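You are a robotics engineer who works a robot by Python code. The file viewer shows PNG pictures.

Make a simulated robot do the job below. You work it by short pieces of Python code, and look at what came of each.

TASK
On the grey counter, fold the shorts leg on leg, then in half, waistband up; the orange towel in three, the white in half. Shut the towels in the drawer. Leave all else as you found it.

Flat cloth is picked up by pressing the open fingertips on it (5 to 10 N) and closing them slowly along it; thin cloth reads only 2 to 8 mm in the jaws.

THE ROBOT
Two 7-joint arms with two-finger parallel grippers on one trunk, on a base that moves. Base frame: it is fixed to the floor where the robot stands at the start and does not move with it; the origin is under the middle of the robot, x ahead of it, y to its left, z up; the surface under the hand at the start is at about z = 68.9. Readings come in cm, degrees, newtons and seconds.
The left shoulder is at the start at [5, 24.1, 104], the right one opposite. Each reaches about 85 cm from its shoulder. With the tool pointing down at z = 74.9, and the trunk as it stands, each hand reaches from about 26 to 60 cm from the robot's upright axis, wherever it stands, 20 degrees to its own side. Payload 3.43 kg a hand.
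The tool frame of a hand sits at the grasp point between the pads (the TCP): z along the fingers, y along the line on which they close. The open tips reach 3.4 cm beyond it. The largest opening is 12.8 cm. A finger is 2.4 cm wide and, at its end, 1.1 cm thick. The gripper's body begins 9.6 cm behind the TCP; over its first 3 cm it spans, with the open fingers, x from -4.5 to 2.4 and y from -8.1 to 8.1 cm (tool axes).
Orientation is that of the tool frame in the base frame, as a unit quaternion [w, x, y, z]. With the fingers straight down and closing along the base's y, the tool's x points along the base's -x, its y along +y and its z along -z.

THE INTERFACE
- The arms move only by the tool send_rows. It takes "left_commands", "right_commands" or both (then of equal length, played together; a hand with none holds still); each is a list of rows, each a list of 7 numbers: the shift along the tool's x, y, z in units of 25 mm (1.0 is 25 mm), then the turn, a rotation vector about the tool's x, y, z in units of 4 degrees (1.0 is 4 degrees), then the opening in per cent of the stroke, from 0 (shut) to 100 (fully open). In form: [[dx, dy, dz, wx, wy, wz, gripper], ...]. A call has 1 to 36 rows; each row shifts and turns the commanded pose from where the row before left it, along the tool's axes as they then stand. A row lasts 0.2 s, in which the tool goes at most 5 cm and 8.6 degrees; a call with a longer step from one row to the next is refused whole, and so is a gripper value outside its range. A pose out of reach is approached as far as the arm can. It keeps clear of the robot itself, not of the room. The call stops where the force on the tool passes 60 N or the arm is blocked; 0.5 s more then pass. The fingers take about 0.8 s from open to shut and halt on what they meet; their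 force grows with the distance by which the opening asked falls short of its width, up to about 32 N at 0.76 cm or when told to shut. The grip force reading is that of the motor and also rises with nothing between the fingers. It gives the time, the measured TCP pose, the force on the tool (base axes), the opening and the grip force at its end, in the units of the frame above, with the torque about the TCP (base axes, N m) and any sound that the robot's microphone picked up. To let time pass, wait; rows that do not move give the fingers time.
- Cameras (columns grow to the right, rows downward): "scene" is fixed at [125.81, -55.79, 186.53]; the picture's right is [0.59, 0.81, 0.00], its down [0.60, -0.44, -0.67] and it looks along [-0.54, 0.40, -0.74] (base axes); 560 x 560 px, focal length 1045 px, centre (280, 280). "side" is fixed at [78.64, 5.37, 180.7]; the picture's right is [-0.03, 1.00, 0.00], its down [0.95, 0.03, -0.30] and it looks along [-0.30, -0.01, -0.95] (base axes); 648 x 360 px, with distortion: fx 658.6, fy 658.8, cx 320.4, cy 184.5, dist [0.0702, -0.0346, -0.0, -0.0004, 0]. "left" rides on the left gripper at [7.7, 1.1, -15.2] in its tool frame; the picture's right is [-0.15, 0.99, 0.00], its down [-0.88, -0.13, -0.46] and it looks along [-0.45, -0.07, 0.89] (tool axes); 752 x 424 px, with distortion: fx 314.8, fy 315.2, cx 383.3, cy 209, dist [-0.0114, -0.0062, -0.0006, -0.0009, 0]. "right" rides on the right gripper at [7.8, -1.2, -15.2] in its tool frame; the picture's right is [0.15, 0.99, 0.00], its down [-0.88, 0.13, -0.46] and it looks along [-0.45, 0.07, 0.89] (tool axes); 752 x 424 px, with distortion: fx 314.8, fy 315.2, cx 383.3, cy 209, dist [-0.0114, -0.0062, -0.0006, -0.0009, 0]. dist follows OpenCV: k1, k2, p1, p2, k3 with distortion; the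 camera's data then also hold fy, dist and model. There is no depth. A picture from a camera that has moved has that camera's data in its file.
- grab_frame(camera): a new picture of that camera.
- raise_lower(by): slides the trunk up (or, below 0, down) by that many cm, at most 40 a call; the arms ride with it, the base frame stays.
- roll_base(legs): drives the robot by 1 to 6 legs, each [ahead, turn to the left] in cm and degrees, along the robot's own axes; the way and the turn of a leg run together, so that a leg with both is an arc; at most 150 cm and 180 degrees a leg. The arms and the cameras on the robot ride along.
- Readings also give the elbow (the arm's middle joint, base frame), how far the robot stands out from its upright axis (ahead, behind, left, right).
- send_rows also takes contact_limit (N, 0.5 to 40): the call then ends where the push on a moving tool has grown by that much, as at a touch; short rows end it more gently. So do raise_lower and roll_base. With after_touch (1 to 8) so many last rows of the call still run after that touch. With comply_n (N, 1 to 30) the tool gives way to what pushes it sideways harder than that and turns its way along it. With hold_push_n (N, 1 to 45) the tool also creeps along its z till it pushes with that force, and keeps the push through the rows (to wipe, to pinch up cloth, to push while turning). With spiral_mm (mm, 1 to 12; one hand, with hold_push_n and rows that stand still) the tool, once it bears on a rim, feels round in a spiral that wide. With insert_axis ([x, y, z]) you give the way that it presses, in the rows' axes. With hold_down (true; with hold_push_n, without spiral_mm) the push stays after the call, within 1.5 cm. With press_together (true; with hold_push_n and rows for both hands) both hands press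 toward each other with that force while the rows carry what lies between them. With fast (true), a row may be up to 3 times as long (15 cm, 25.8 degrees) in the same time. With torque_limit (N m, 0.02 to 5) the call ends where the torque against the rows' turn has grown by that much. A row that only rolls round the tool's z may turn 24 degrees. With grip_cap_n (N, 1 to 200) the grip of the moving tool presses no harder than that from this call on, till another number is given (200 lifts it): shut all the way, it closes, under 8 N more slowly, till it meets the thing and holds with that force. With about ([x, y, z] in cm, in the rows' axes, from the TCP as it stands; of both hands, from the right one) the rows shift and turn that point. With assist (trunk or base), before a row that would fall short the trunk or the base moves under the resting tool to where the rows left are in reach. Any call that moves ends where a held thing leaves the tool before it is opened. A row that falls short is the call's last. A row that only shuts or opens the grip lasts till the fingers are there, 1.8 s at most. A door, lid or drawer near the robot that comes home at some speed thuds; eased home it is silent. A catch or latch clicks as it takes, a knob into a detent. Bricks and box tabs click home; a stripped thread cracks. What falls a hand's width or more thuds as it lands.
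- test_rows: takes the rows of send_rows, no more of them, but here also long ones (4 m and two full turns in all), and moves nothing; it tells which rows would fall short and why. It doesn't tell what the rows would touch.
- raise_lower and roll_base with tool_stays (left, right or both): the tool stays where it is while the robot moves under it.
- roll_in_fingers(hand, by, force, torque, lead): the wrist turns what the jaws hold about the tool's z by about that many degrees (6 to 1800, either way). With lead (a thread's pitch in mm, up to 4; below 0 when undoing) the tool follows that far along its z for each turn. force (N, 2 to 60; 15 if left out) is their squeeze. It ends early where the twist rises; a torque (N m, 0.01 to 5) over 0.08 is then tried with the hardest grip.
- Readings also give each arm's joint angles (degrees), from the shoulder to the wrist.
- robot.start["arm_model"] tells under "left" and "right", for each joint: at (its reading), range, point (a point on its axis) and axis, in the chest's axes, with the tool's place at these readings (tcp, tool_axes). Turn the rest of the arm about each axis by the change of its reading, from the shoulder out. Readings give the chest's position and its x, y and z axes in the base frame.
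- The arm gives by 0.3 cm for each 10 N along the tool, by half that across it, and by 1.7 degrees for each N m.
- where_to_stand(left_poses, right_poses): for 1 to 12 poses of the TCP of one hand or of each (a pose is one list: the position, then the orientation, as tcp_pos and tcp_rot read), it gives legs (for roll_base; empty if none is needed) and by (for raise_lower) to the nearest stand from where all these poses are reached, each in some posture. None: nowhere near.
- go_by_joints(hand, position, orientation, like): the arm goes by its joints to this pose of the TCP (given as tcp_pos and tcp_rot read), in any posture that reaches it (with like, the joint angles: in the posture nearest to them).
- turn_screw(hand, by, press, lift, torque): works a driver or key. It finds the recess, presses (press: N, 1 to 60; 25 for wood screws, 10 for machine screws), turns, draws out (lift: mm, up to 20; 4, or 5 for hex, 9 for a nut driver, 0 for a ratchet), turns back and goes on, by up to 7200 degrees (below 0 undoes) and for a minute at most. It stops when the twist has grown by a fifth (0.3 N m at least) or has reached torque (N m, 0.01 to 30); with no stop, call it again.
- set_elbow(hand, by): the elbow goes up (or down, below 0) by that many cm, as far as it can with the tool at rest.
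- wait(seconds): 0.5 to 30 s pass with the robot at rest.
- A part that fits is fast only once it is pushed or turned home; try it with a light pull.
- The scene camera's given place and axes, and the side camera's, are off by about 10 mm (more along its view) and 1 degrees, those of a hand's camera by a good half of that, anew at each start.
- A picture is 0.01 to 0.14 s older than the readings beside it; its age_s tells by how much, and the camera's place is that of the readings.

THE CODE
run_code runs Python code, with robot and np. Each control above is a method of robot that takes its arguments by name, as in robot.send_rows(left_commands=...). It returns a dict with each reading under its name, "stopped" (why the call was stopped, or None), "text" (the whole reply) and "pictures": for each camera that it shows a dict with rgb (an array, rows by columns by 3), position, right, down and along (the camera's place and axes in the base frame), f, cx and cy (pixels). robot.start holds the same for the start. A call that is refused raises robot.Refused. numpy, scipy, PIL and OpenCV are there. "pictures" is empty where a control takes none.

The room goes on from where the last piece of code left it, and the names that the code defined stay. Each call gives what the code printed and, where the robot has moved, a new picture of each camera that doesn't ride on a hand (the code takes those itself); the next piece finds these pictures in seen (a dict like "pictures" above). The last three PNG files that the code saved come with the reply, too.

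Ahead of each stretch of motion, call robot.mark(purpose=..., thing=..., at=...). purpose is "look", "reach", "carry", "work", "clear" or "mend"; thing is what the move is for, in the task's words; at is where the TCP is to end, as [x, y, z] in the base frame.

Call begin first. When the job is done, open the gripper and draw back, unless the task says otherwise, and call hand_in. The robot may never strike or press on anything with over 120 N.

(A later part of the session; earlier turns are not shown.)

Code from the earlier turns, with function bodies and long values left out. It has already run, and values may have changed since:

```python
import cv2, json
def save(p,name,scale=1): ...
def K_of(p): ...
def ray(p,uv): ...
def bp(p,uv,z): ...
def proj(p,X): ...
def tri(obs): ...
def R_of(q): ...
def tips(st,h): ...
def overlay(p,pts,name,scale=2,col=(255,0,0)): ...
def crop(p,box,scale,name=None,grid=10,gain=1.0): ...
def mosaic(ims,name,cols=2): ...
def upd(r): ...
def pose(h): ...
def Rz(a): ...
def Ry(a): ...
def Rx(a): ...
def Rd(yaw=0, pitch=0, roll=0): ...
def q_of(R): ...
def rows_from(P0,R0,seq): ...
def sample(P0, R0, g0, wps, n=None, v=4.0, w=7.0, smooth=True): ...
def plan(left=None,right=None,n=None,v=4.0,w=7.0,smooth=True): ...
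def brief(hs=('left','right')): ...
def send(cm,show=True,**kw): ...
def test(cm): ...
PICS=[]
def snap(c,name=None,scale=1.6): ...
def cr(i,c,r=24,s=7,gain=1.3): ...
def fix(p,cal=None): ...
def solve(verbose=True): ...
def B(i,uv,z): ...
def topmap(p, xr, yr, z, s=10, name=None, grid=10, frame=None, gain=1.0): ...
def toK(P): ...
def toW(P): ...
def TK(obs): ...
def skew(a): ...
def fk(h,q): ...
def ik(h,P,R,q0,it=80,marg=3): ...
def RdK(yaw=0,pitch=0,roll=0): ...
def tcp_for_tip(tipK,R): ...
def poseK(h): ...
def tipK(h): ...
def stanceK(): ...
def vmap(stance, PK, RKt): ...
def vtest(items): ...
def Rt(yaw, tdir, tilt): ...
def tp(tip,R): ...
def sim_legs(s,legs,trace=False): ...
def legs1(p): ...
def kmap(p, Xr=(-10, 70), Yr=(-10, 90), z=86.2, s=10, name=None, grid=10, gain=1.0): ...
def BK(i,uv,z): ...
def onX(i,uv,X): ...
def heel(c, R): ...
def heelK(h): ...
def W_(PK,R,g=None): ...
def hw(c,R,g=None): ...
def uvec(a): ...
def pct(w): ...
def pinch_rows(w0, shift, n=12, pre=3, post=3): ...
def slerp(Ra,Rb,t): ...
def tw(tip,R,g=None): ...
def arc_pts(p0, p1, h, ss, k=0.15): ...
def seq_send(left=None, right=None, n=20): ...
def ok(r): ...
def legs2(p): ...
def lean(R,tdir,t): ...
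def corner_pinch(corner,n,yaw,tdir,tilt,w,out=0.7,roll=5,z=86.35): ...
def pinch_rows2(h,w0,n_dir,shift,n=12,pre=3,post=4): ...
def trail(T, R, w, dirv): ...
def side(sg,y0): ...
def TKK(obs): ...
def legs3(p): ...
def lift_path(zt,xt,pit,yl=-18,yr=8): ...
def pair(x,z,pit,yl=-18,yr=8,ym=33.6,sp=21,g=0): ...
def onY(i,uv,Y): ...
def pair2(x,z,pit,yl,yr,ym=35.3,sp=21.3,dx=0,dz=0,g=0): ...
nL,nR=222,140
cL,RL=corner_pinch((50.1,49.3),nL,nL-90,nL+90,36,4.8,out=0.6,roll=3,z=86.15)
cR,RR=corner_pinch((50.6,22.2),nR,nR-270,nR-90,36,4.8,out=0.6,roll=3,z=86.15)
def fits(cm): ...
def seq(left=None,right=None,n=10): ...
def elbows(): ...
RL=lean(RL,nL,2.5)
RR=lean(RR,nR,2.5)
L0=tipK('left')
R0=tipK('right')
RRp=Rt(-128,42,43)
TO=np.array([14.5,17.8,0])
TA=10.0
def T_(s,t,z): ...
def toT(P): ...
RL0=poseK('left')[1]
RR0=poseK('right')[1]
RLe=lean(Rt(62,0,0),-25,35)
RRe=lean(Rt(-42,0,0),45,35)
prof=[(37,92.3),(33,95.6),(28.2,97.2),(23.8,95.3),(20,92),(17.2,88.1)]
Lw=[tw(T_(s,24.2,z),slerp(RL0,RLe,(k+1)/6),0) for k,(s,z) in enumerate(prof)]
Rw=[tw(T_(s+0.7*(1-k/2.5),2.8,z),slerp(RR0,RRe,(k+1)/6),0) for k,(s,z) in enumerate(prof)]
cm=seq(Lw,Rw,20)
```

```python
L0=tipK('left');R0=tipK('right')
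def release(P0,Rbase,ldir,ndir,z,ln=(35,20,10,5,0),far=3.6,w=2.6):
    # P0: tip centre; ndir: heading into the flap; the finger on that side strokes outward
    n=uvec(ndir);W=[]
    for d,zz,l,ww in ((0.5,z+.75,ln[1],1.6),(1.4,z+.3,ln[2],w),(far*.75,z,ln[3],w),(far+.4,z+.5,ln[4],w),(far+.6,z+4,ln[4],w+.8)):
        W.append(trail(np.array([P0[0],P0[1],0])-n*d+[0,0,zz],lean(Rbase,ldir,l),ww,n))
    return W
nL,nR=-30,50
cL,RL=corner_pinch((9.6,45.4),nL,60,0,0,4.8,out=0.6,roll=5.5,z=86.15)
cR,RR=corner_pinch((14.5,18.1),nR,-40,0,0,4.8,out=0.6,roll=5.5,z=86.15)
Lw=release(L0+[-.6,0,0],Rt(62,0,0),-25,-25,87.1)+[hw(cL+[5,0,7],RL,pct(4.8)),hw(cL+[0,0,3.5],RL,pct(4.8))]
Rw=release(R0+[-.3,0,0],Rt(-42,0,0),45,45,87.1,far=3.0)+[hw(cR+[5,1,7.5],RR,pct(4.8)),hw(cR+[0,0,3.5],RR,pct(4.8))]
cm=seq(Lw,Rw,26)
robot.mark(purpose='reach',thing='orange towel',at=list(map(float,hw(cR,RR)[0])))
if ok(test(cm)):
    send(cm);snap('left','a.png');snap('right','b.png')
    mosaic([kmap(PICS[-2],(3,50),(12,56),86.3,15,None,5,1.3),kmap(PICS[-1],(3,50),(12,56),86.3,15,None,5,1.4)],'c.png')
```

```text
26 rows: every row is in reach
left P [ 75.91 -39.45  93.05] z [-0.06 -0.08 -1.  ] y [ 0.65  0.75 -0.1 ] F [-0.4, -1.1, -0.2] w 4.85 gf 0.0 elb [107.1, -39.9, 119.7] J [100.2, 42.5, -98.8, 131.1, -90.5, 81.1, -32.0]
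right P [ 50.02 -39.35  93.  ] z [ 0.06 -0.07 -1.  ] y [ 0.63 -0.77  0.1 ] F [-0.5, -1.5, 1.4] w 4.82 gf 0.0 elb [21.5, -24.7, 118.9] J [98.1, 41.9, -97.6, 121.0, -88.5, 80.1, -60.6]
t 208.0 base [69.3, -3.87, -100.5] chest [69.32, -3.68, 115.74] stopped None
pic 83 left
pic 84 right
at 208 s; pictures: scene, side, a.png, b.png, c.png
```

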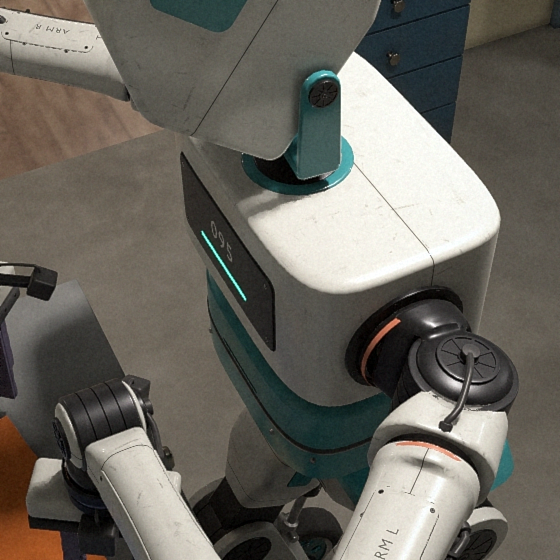

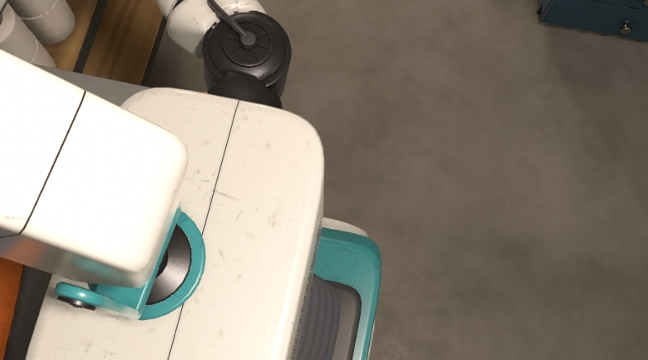

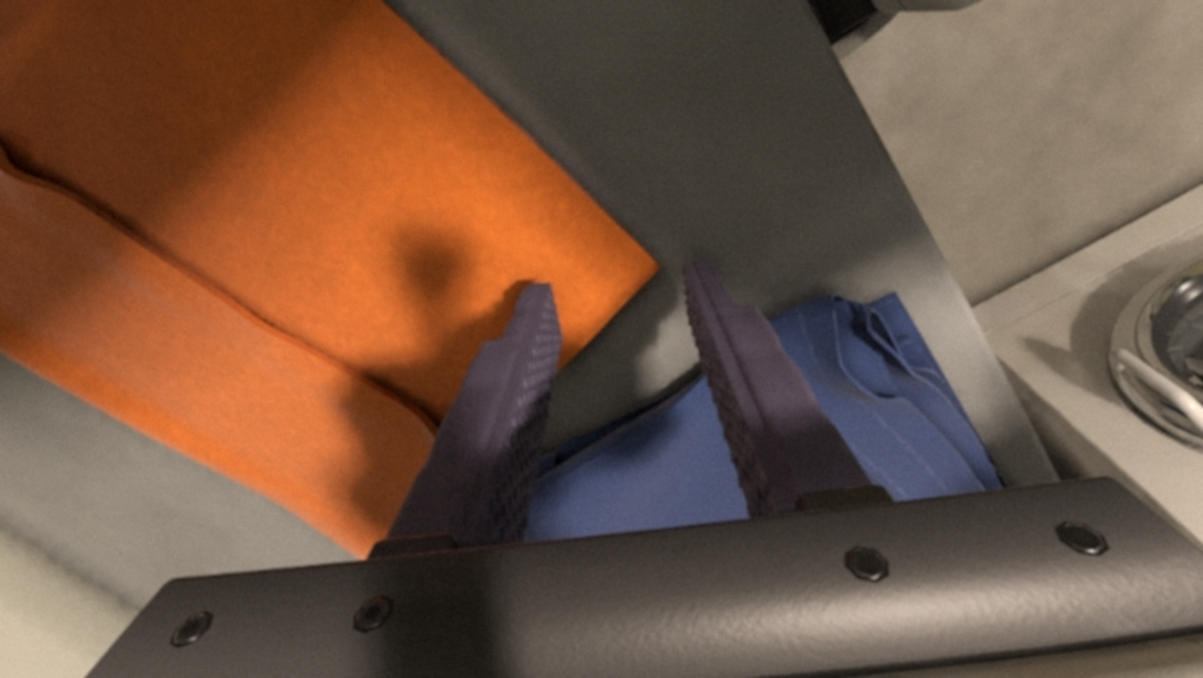

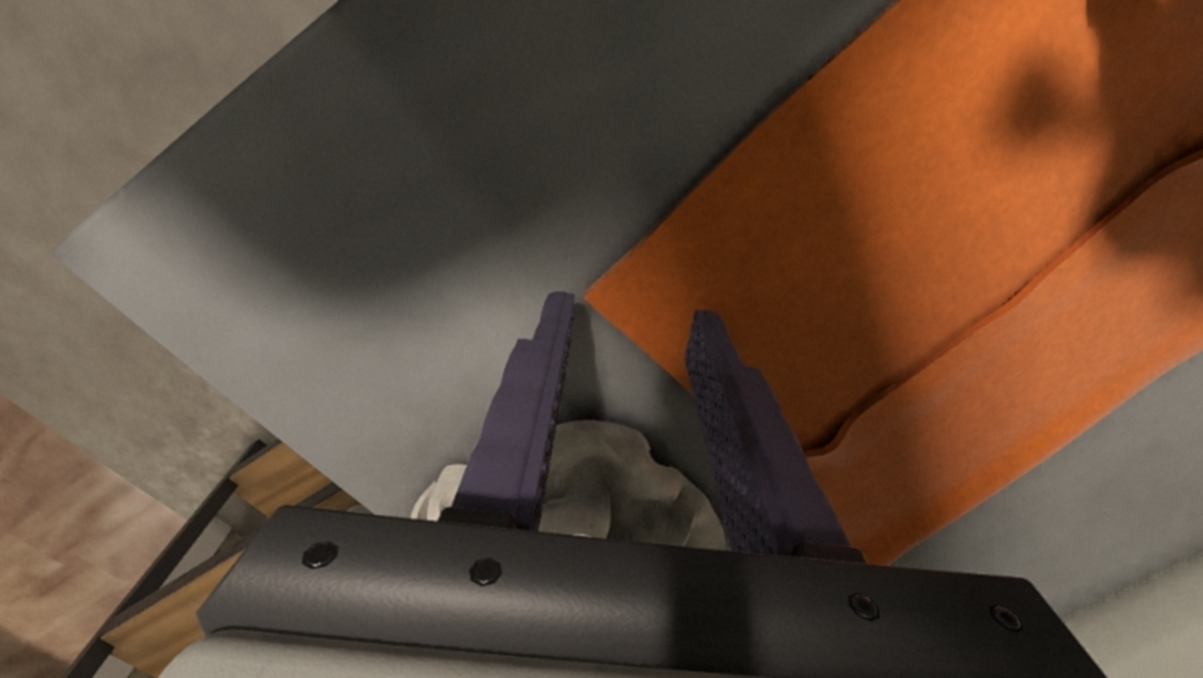

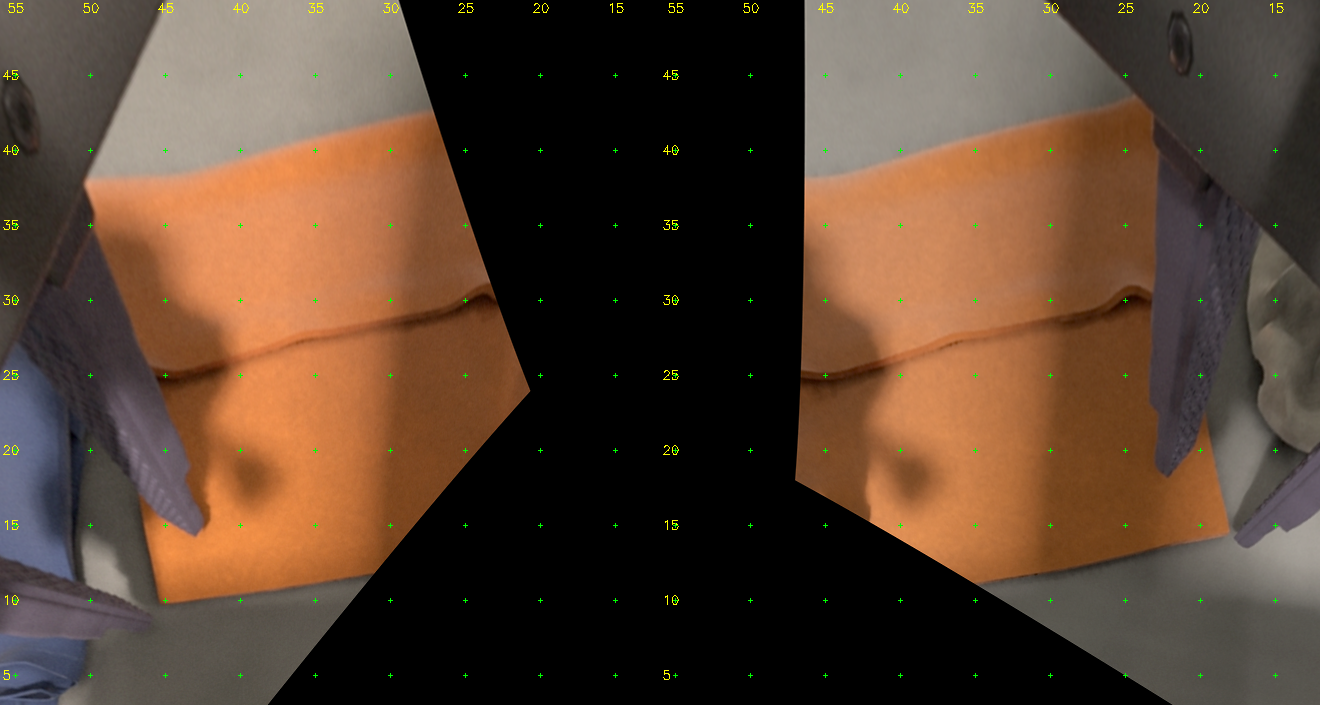

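```python
cL,RL=corner_pinch((9.8,45.4),nL,60,0,0,4.8,out=0.6,roll=5.5,z=86.1)
cR,RR=corner_pinch((14.5,18.0),nR,-40,0,0,4.8,out=0.6,roll=5.5,z=86.1)
r=send(plan(left=[hw(cL+[0,0,0.1],RL)],right=[hw(cR+[0,0,0.1],RR)],n=7),contact_limit=7);print(heelK('left'),heelK('right'))
r=send({'left_commands':pinch_rows2('left',4.8,nL,1.8,n=9,pre=2,post=5),'right_commands':pinch_rows2('right',4.8,nR,1.8,n=9,pre=2,post=5)},hold_push_n=6);print(heelK('left'),heelK('right'))
snap('left','a.png');snap('right','b.png');print(toT(tipK('left')),toT(tipK('right')))
```

```text
left P [ 75.9  -39.76  89.72] z [-0.06 -0.07 -1.  ] y [ 0.65  0.76 -0.09] F [-1.0, 2.1, 0.6] w 4.85 gf 0.0 elb [107.0, -40.1, 117.8] J [95.9, 42.4, -101.7, 130.3, -96.3, 78.3, -32.1]
right P [ 49.98 -39.23  89.74] z [ 0.06 -0.08 -1.  ] y [ 0.64 -0.77  0.1 ] F [-0.6, -0.2, 1.8] w 4.82 gf 0.0 elb [21.5, -24.9, 117.3] J [94.5, 41.7, -100.0, 121.2, -93.7, 77.5, -60.2]
t 210.2 base [69.3, -3.87, -100.5] chest [69.32, -3.68, 115.73] stopped stopped in row 7 (right hand): the force on the tool changed by as much as was asked; the commanded pose now lies on the row's line, as far along as the tool got
[11.42 44.55 86.33] [15.61 19.38 86.36]
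left P [ 74.73 -41.06  89.69] z [-0.07 -0.07 -1.  ] y [ 0.65  0.76 -0.1 ] F [0.8, 2.6, 5.6] w 0.55 gf 5.5 elb [106.0, -40.6, 117.6] J [95.3, 40.4, -101.1, 126.5, -95.8, 78.0, -33.5]
right P [ 51.13 -40.6   89.69] z [ 0.07 -0.08 -0.99] y [ 0.64 -0.76  0.1 ] F [-0.9, 1.1, 5.0] w 0.53 gf 8.5 elb [22.6, -26.1, 117.1] J [93.9, 38.7, -99.5, 117.8, -93.5, 77.3, -60.7]
t 214.0 base [69.3, -3.87, -100.5] chest [69.33, -3.6, 115.74] stopped None
[12.92 43.61 86.31] [16.75 20.78 86.31]
pic 85 left
pic 86 right
[ 2.93 25.69 86.31] [ 2.73  2.54 86.31]
at 214 s; pictures: scene, side, a.png, b.png
```

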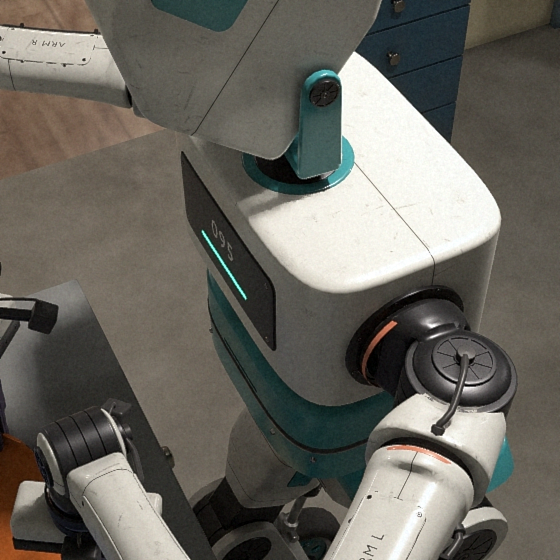

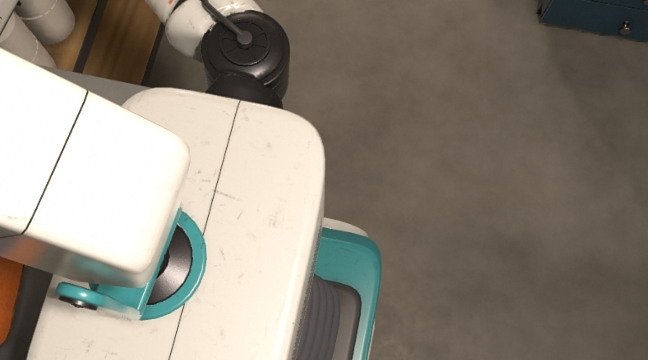

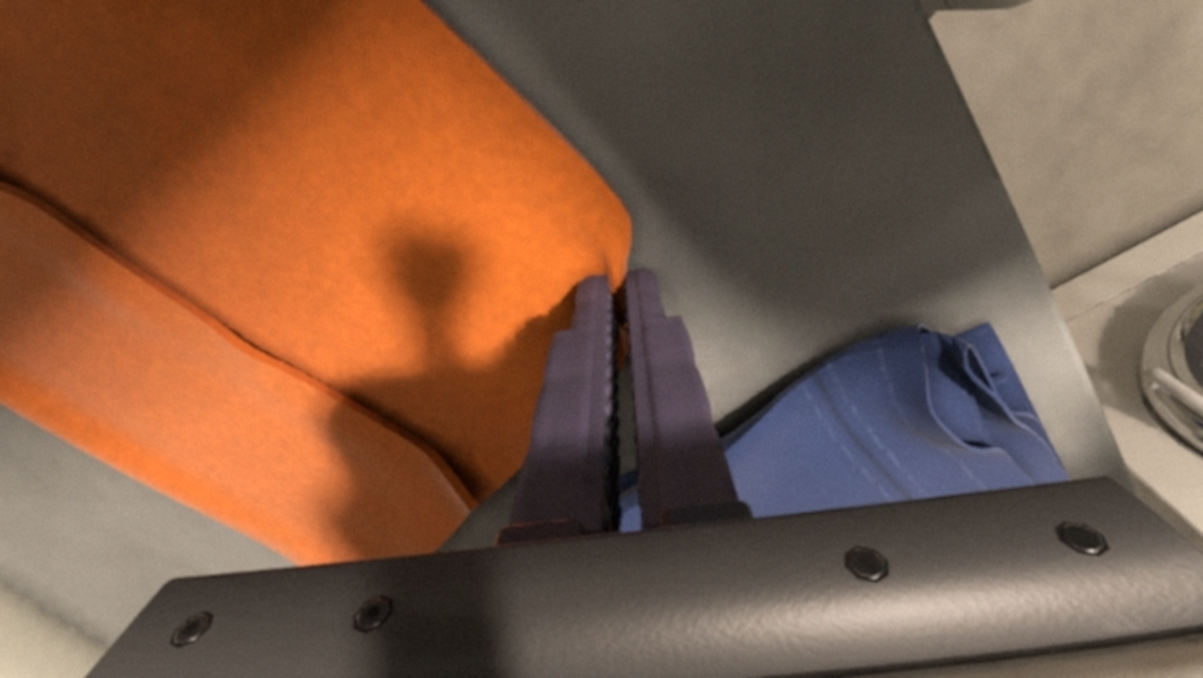

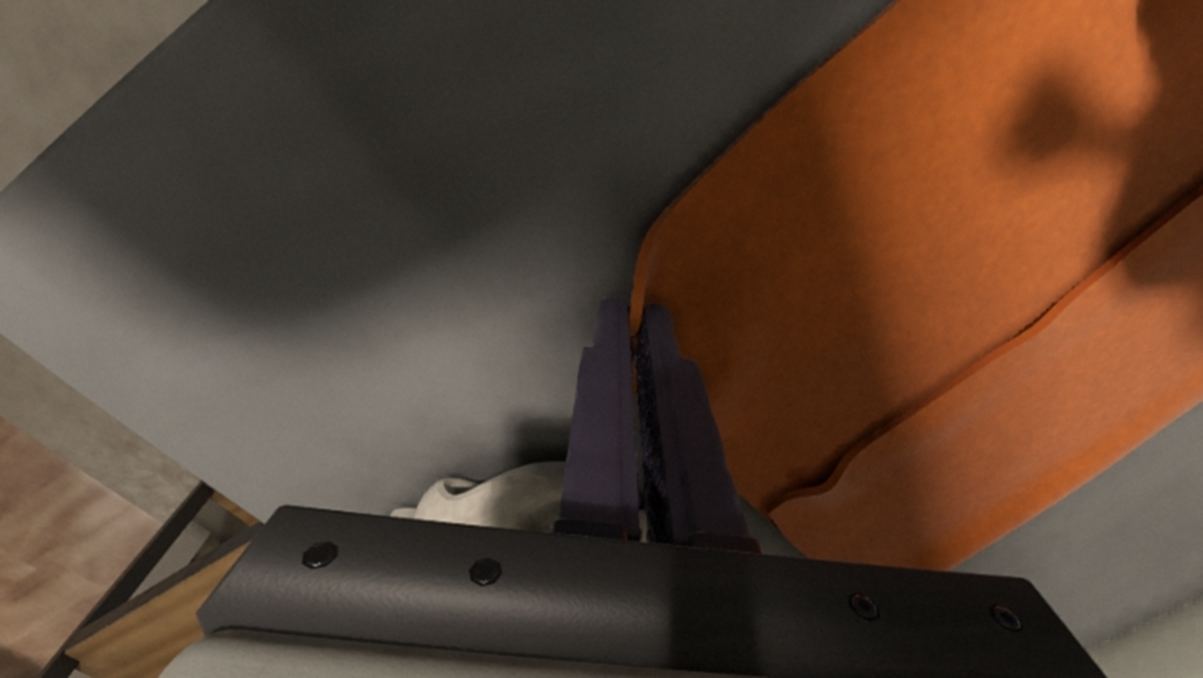

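```python
RL0=poseK('left')[1];RR0=poseK('right')[1]
RLb=Rt(135,-45,10);RRb=Rt(-120,60,18)
RLe=lean(RLb,228,22);RRe=lean(RRb,150,13)
prof=[(4.6,90.6),(8.3,94.6),(13.4,97.0),(17.8,95.4),(21.4,92.3),(24.0,88.8)]
Lw=[tw(T_(s,25.5,z),slerp(RL0,RLe,(k+1)/6),0) for k,(s,z) in enumerate(prof)]
Rw=[tw(T_(s,2.7,z),slerp(RR0,RRe,(k+1)/6),0) for k,(s,z) in enumerate(prof)]
cm=seq(Lw,Rw,20)
robot.mark(purpose='work',thing='orange towel',at=list(map(float,Rw[-1][0])))
if ok(test(cm)):
    send(cm);print(toT(tipK('left')),toT(tipK('right')),elbows());snap('left','a.png');snap('right','b.png')
    mosaic([kmap(PICS[-2],(15,50),(12,56),87.2,14,None,5,1.3),kmap(PICS[-1],(15,50),(12,56),87.2,14,None,5,1.4)],'c.png')
```

```text
20 rows: every row is in reach
left P [ 75.31 -63.04  91.69] z [-0.36  0.19 -0.91] y [-0.52  0.77  0.37] F [0.2, 2.4, 1.8] w 0.53 gf 5.5 elb [100.8, -42.7, 115.21] J [89.0, 30.1, -93.5, 57.9, -64.6, 82.2, -18.0]
right P [ 50.04 -62.06  91.72] z [ 0.37 -0.04 -0.93] y [-0.64 -0.74 -0.22] F [-1.0, -0.7, 1.6] w 0.5 gf 7.9 elb [31.9, -32.6, 115.0] J [88.7, 17.7, -92.0, 50.0, -69.9, 77.4, -27.6]
t 218.5 base [69.3, -3.87, -100.5] chest [69.33, -3.68, 115.75] stopped None
[24.03 25.47 88.59] [24.05  2.69 88.56] (array([  9.47,  69.72, 115.21]), array([ 12.18,   0.14, 115.  ]))
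pic 87 left
pic 88 right
at 219 s; pictures: scene, side, a.png, b.png, c.png
```

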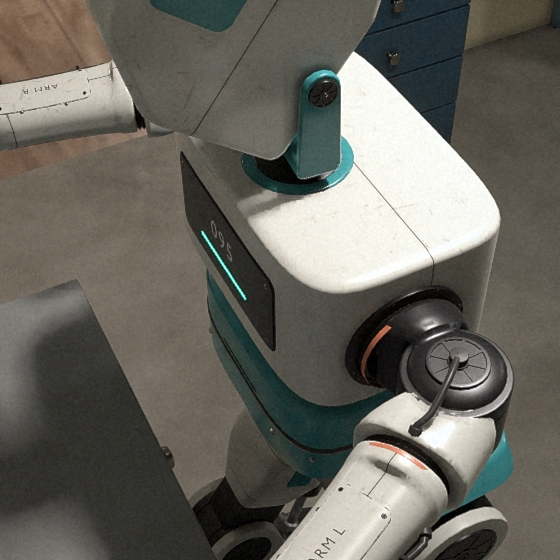

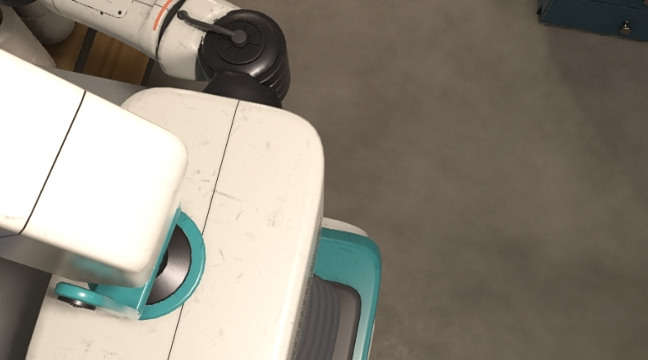

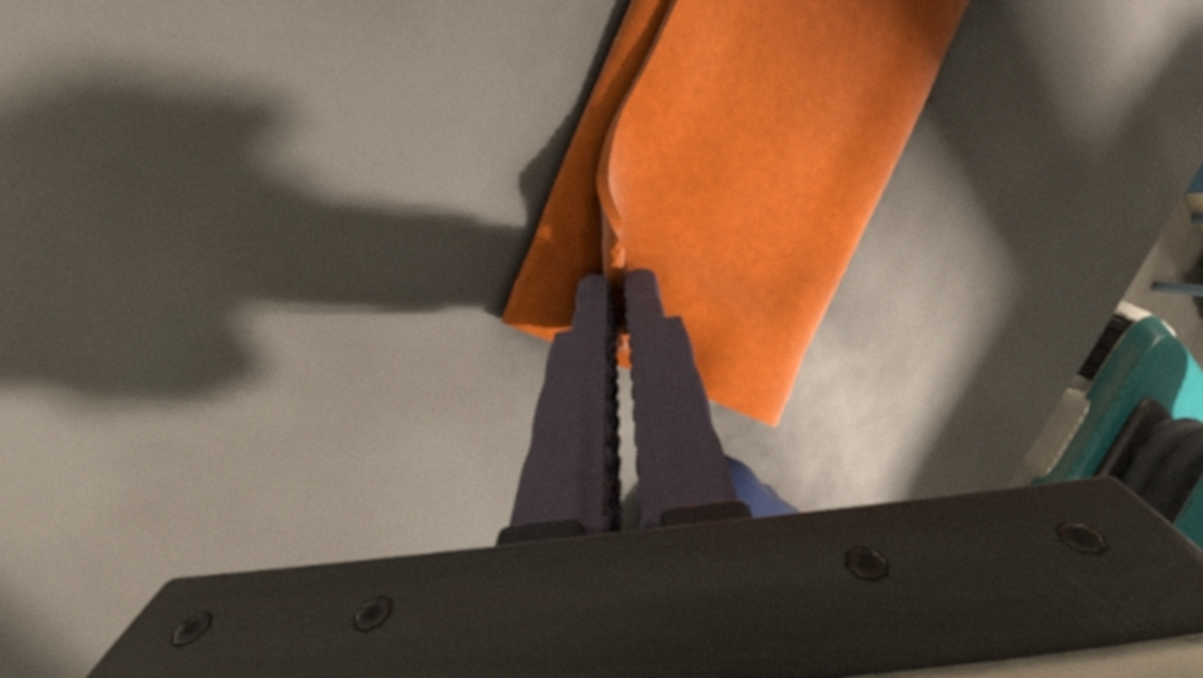

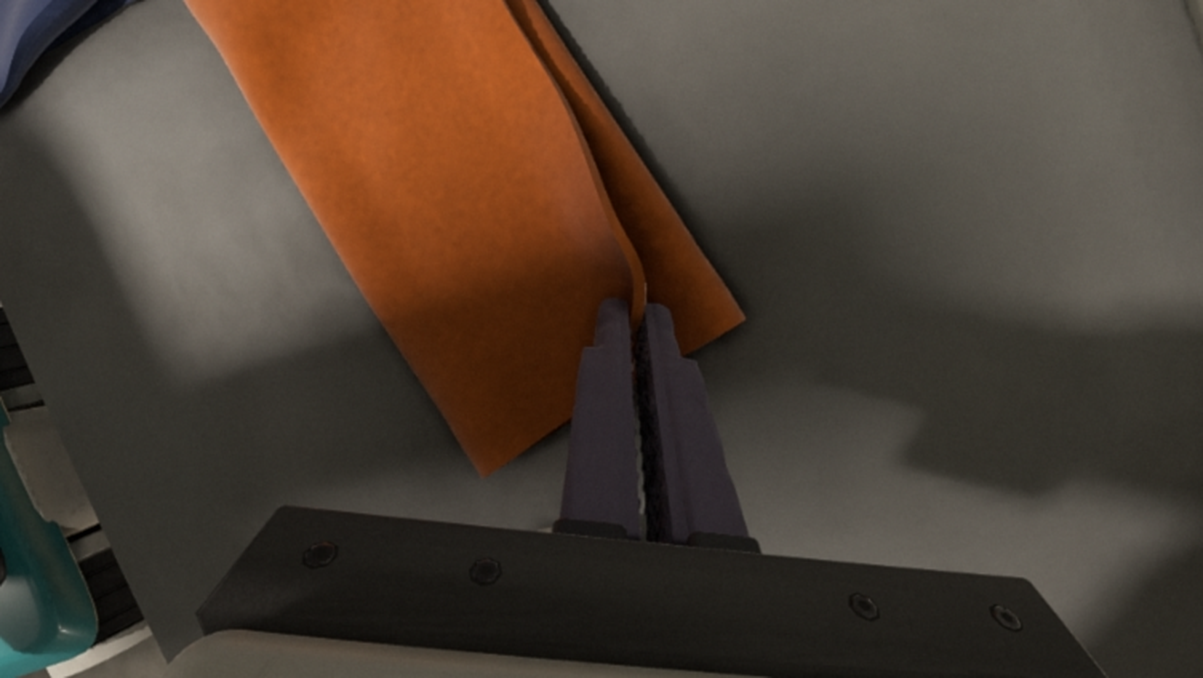

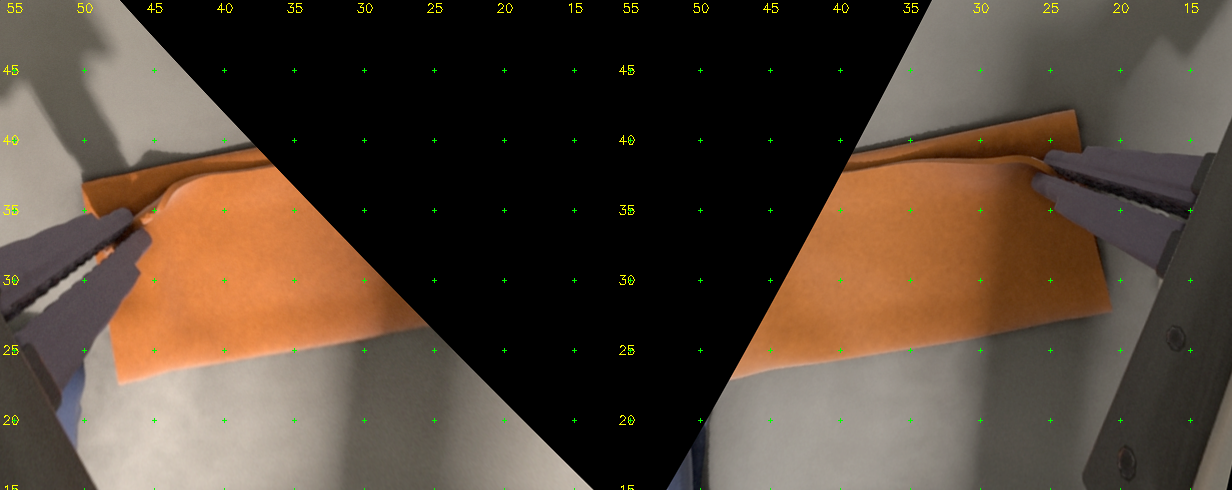

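```python
L0=tipK('left')+uvec(TA)*0.7;R0=tipK('right')+uvec(TA)*0.7
Lw=release(L0,RLb,228,228,88.0,ln=(22,14,6,0,-5),far=3.6)+[tw([32,44,100],Rt(105,-45,8),pct(4.8)),tw([26,36,108],Rt(70,-45,5),pct(4.8))]
Rw=release(R0,RRb,150,150,88.1,ln=(13,7,0,-6,-10),far=3.6)+[tw([35,19,101],Rt(-115,60,12),pct(4.8)),tw([25,13,108],Rt(-105,60,6),pct(4.8))]
cm=seq(Lw,Rw,24)
robot.mark(purpose='clear',thing='orange towel',at=list(map(float,Rw[-1][0])))
if ok(test(cm)):
    send(cm);snap('left','a.png');snap('right','b.png')
    mosaic([kmap(PICS[-2],(10,50),(-3,56),87.2,12,None,5,1.3),kmap(PICS[-1],(10,50),(-3,56),87.2,12,None,5,1.4)],'c.png')
```

```text
31 rows: every row is in reach
left P [ 64.98 -52.68 111.46] z [-0.08 -0.05 -1.  ] y [ 0.51  0.86 -0.08] F [0.9, -1.0, 1.4] w 4.8 gf 0.1 elb [94.2, -41.5, 127.8] J [113.5, 16.9, -88.8, 77.5, -70.7, 97.4, -47.5]
right P [ 41.67 -47.33 111.44] z [ 0.08 -0.07 -0.99] y [-0.43 -0.9   0.03] F [-0.9, -0.3, 1.5] w 4.8 gf 0.3 elb [22.1, -22.8, 126.4] J [115.7, 41.3, -91.3, 90.5, -69.3, 98.9, -22.9]
t 225.2 base [69.3, -3.87, -100.5] chest [69.33, -3.69, 115.74] stopped None
pic 89 left
pic 90 right
at 225 s; pictures: scene, side, a.png, b.png, c.png
```

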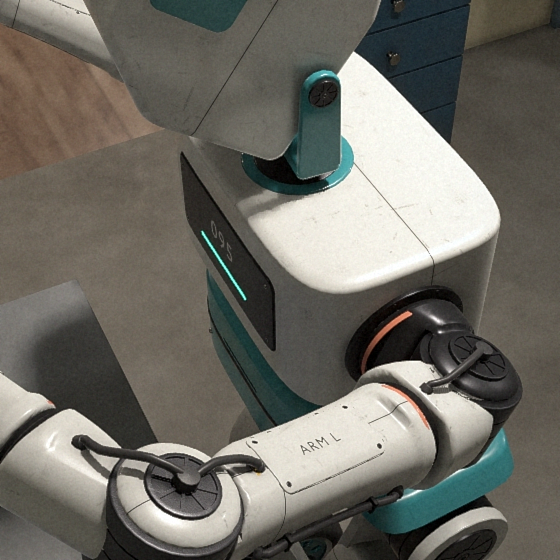

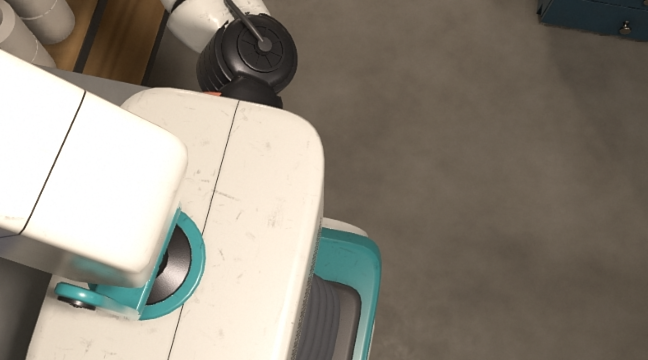

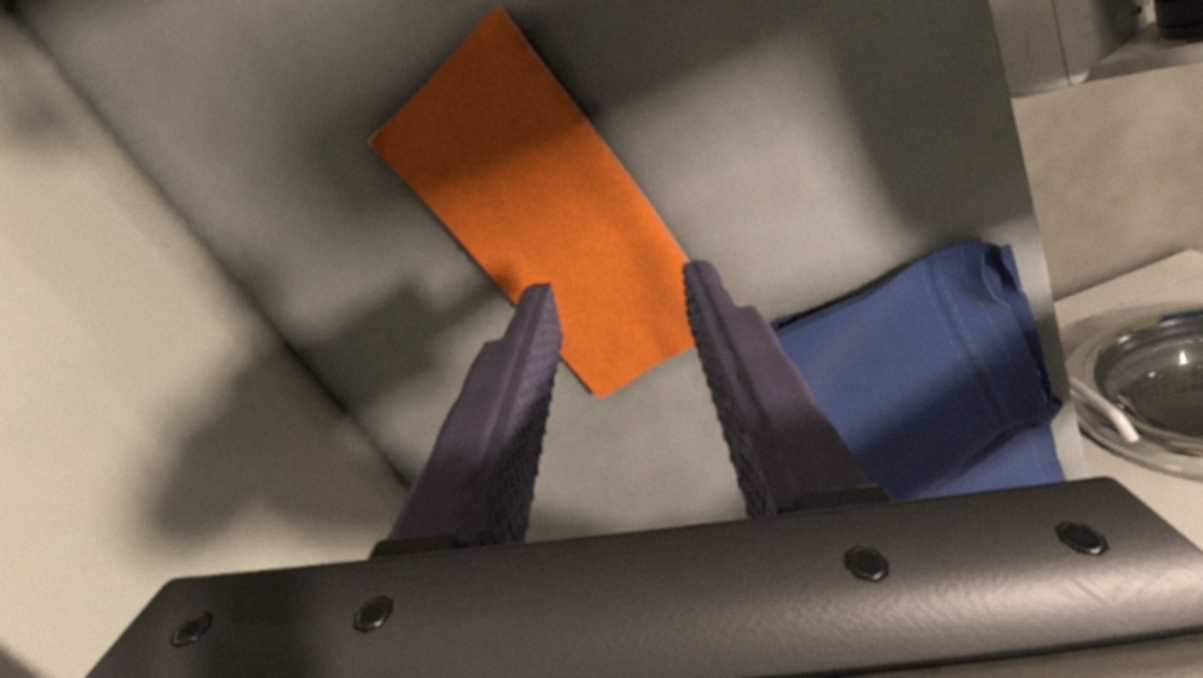

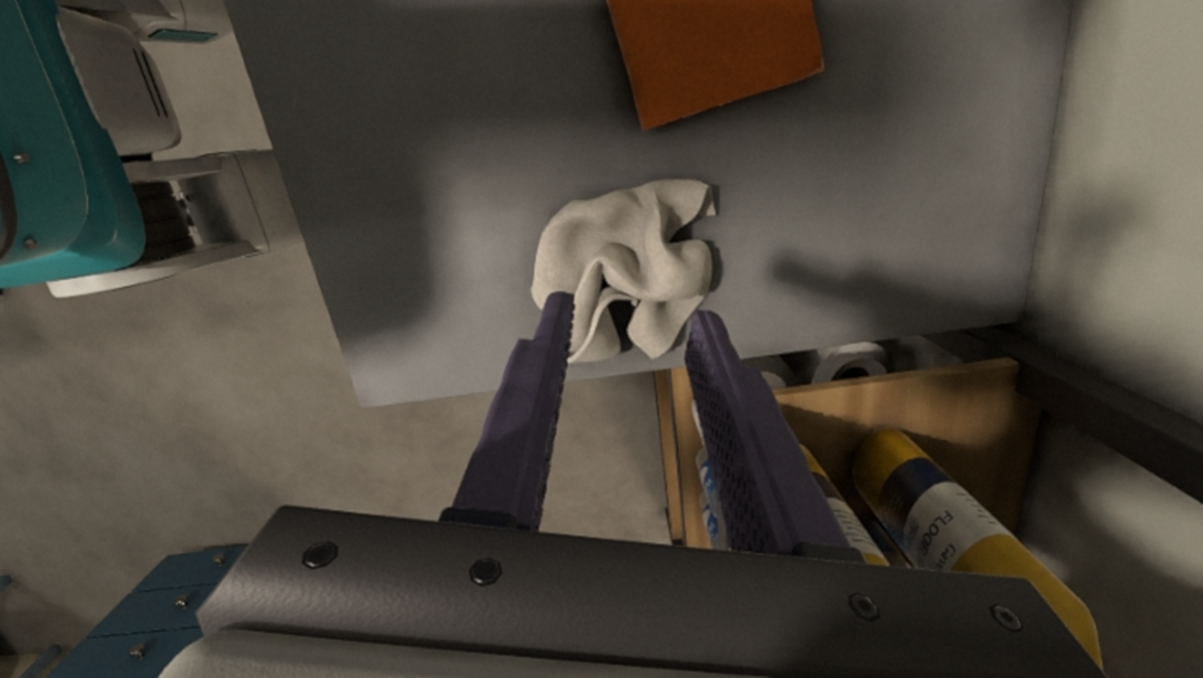

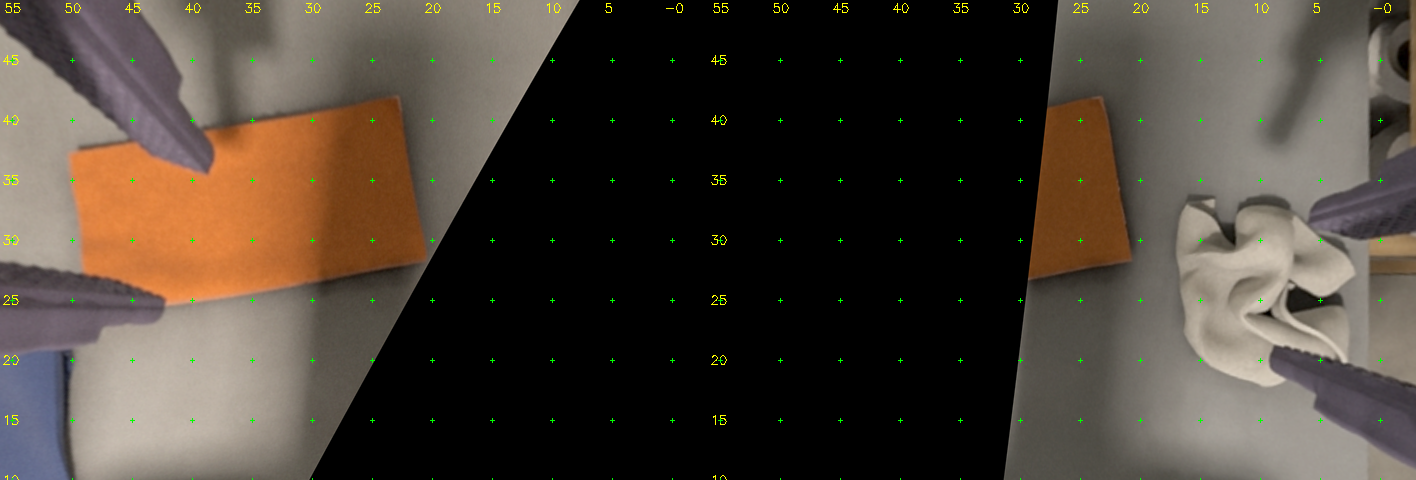

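```python
def around(i,c=(26,9,88),rad=12,out=440,gain=1.3):
    p=fix(PICS[i]);uv=proj(p,toW(c));d=np.linalg.norm(toW(c)-p['position']);r=int(min(200,rad/d*p['f']*1.15))
    H,W=p['rgb'].shape[:2];x0=int(np.clip(uv[0]-r,0,W-2*r));y0=int(np.clip(uv[1]-r,0,H-2*r))
    im=crop(PICS[i],(x0,y0,x0+2*r,y0+2*r),out/(2*r),gain=gain,grid=20)
    cv2.putText(im,'#%d'%i,(im.shape[1]-50,im.shape[0]-8),0,0.6,(255,0,0),2);return im
mosaic([around(i) for i in (90,53,45,44,52,81)],'a.png',3)
mosaic([around(i) for i in (4,8,12,11,51,61)],'b.png',3)
```

```text
at 225 s; pictures: a.png, b.png
```

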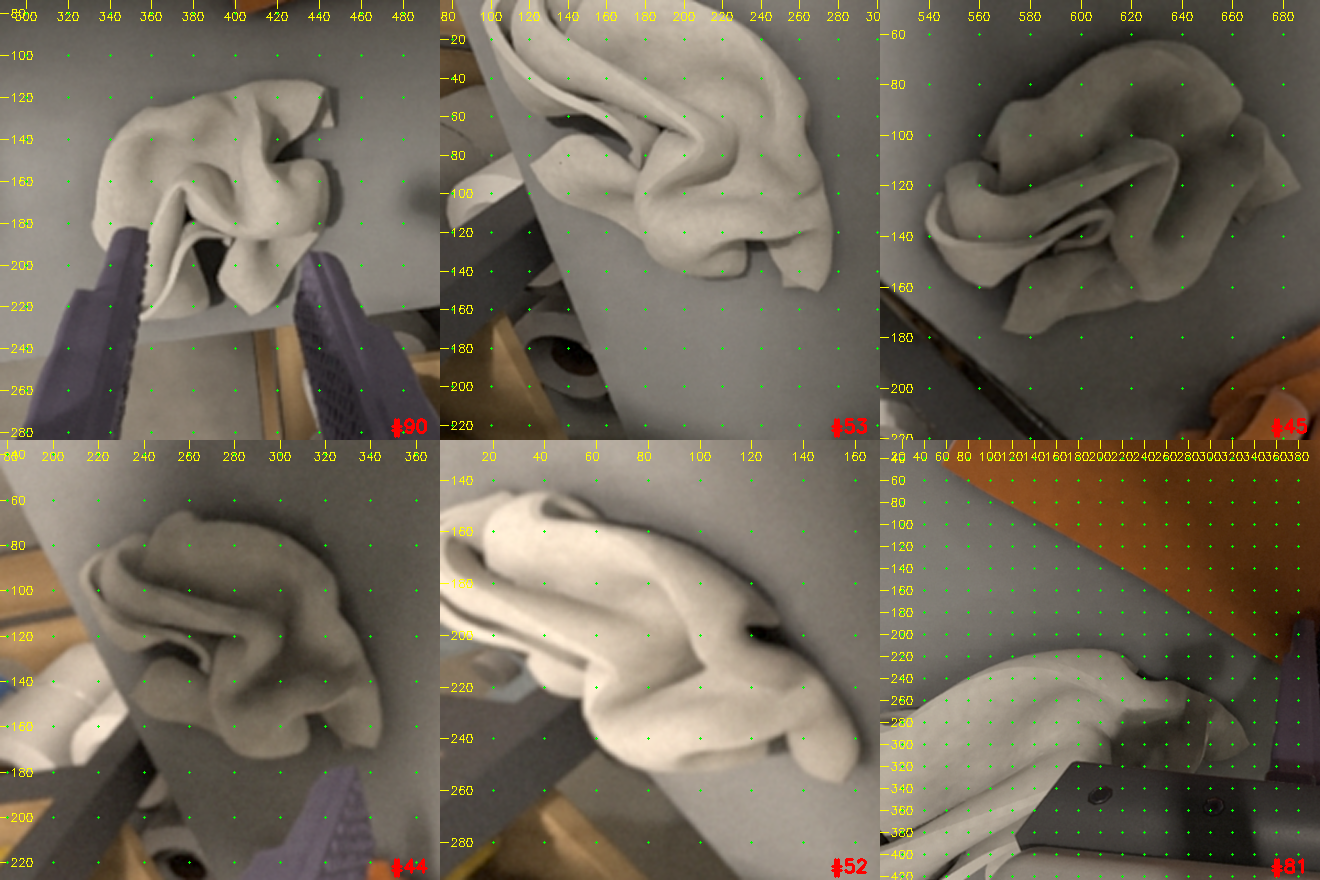

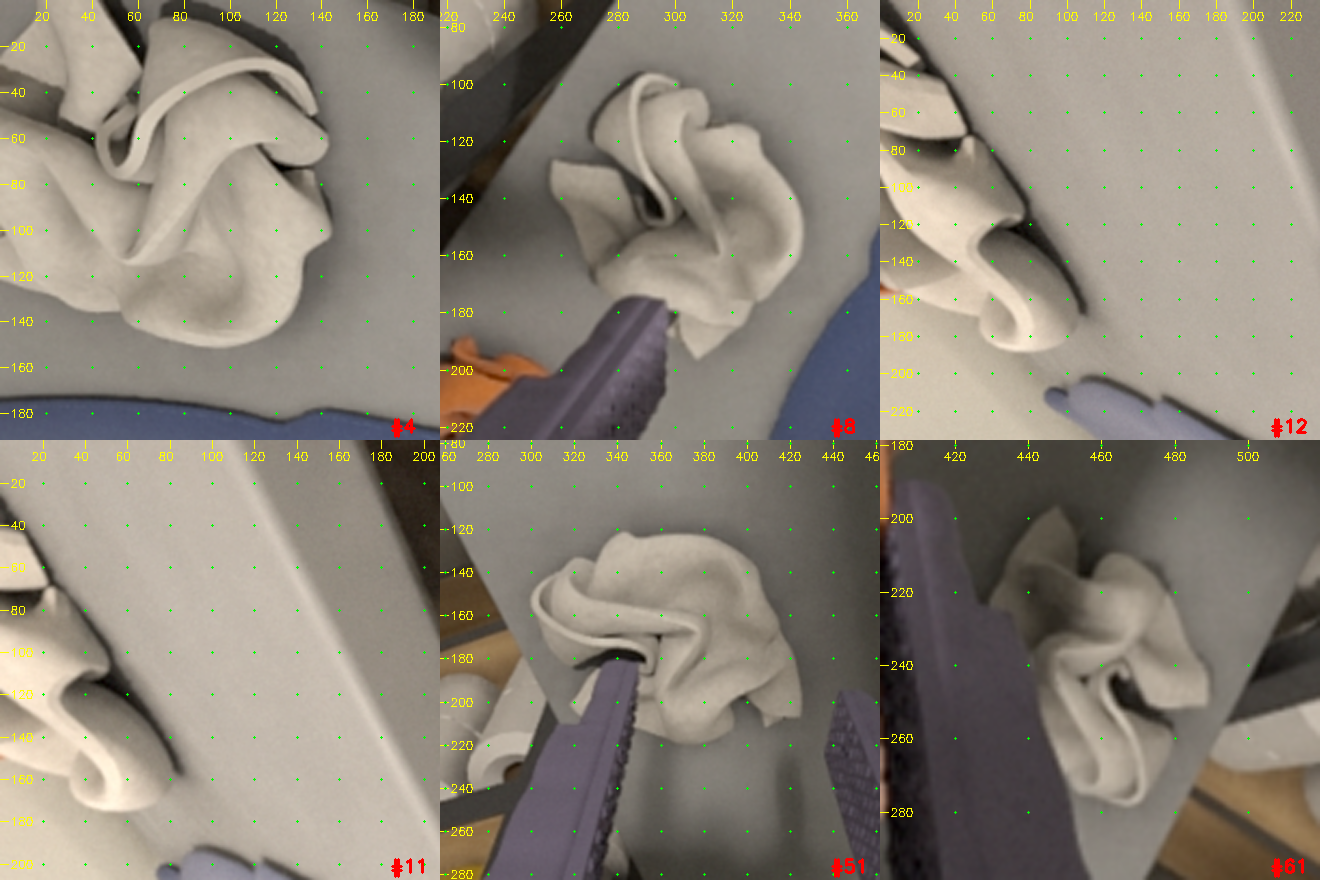

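```python
c=(32,15,88)
mosaic([around(i,c,4.5,440,1.3) for i in (90,53,45,44,52,81)],'a.png',3)
mosaic([around(i,c,4.5,440,1.3) for i in (8,14,51,61,71,72)],'b.png',3)
```

```text
at 225 s; pictures: a.png, b.png
```

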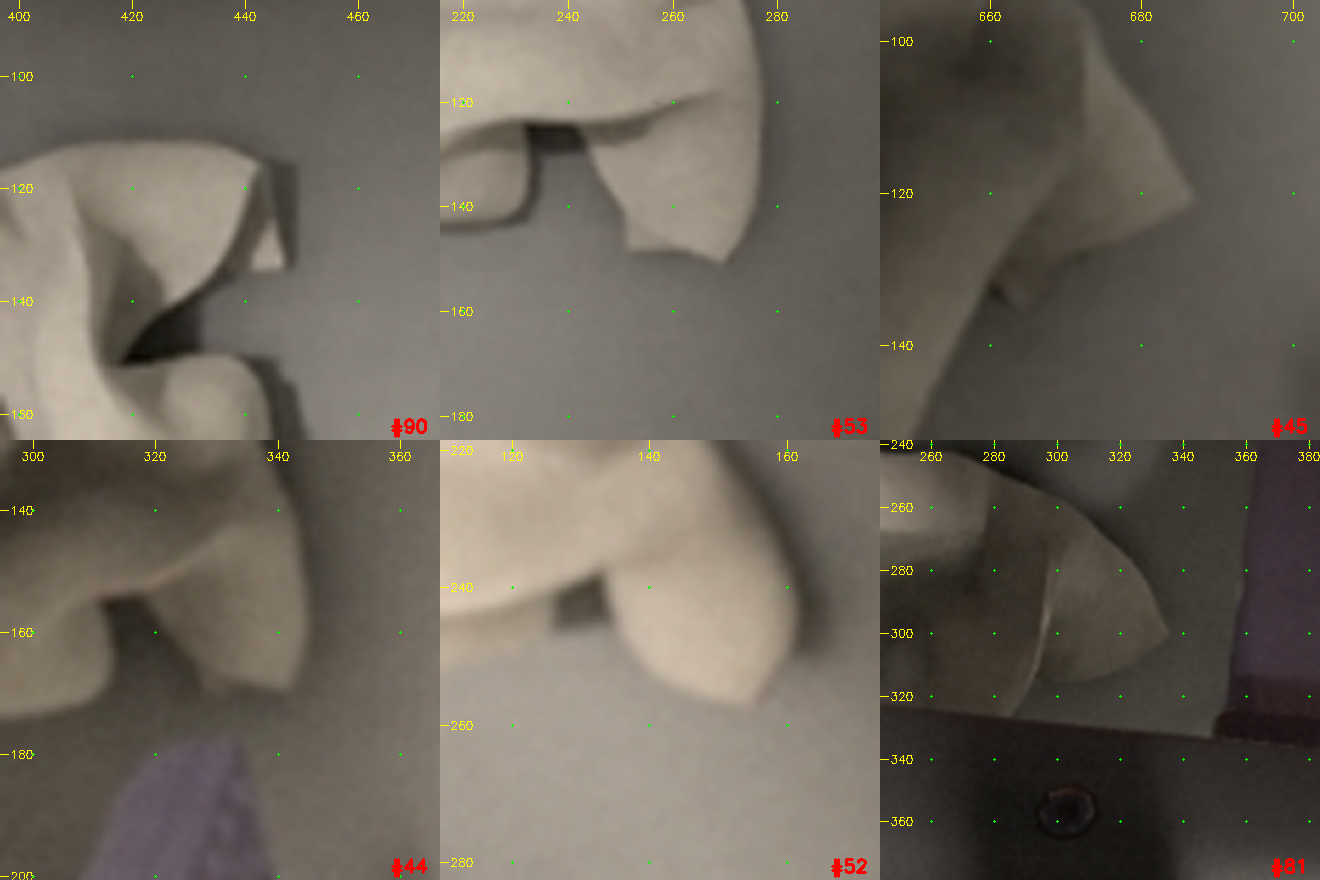

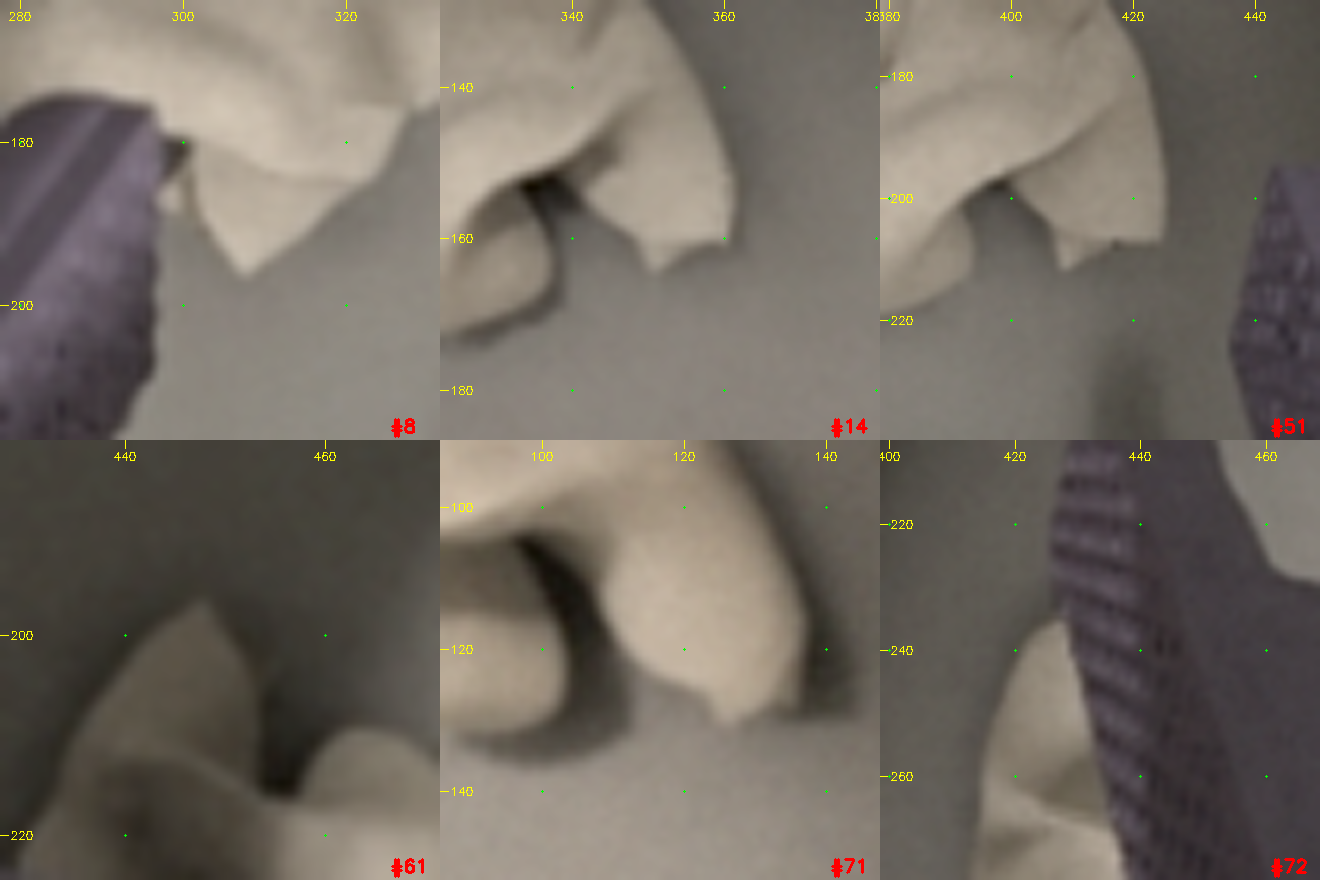

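```python
print('under corner',TKK([(90,(447,134)),(53,(251,148.5)),(14,(351,164.5)),(51,(408.5,212)),(44,(328,170)),(71,(126,131))]))
print('lobe tip',TKK([(90,(442,115.5)),(53,(269.5,151)),(14,(360.5,160.5)),(51,(425,207)),(44,(342.5,169)),(45,(687,120.5)),(8,(307.5,196.5)),(61,(448,196.5)),(81,(336,300))]))
print('W2',TKK([(90,(407,224)),(53,(121,84)),(45,(569,177)),(8,(257,127)),(61,(489,250))]))
mosaic([around(i,(21,4.5,88),5,440,1.3) for i in (4,8,45,44,14,51)],'a.png',3)
mosaic([around(i,(28,4,88),5,440,1.3) for i in (90,8,45,53,14,61)],'b.png',3)
```

```text
under corner (array([33.72, 13.65, 86.42]), np.float64(0.9))
lobe tip (array([32.92, 16.21, 87.95]), np.float64(1.5))
W2 (array([27.27,  2.28, 87.6 ]), np.float64(1.9))
at 225 s; pictures: a.png, b.png
```

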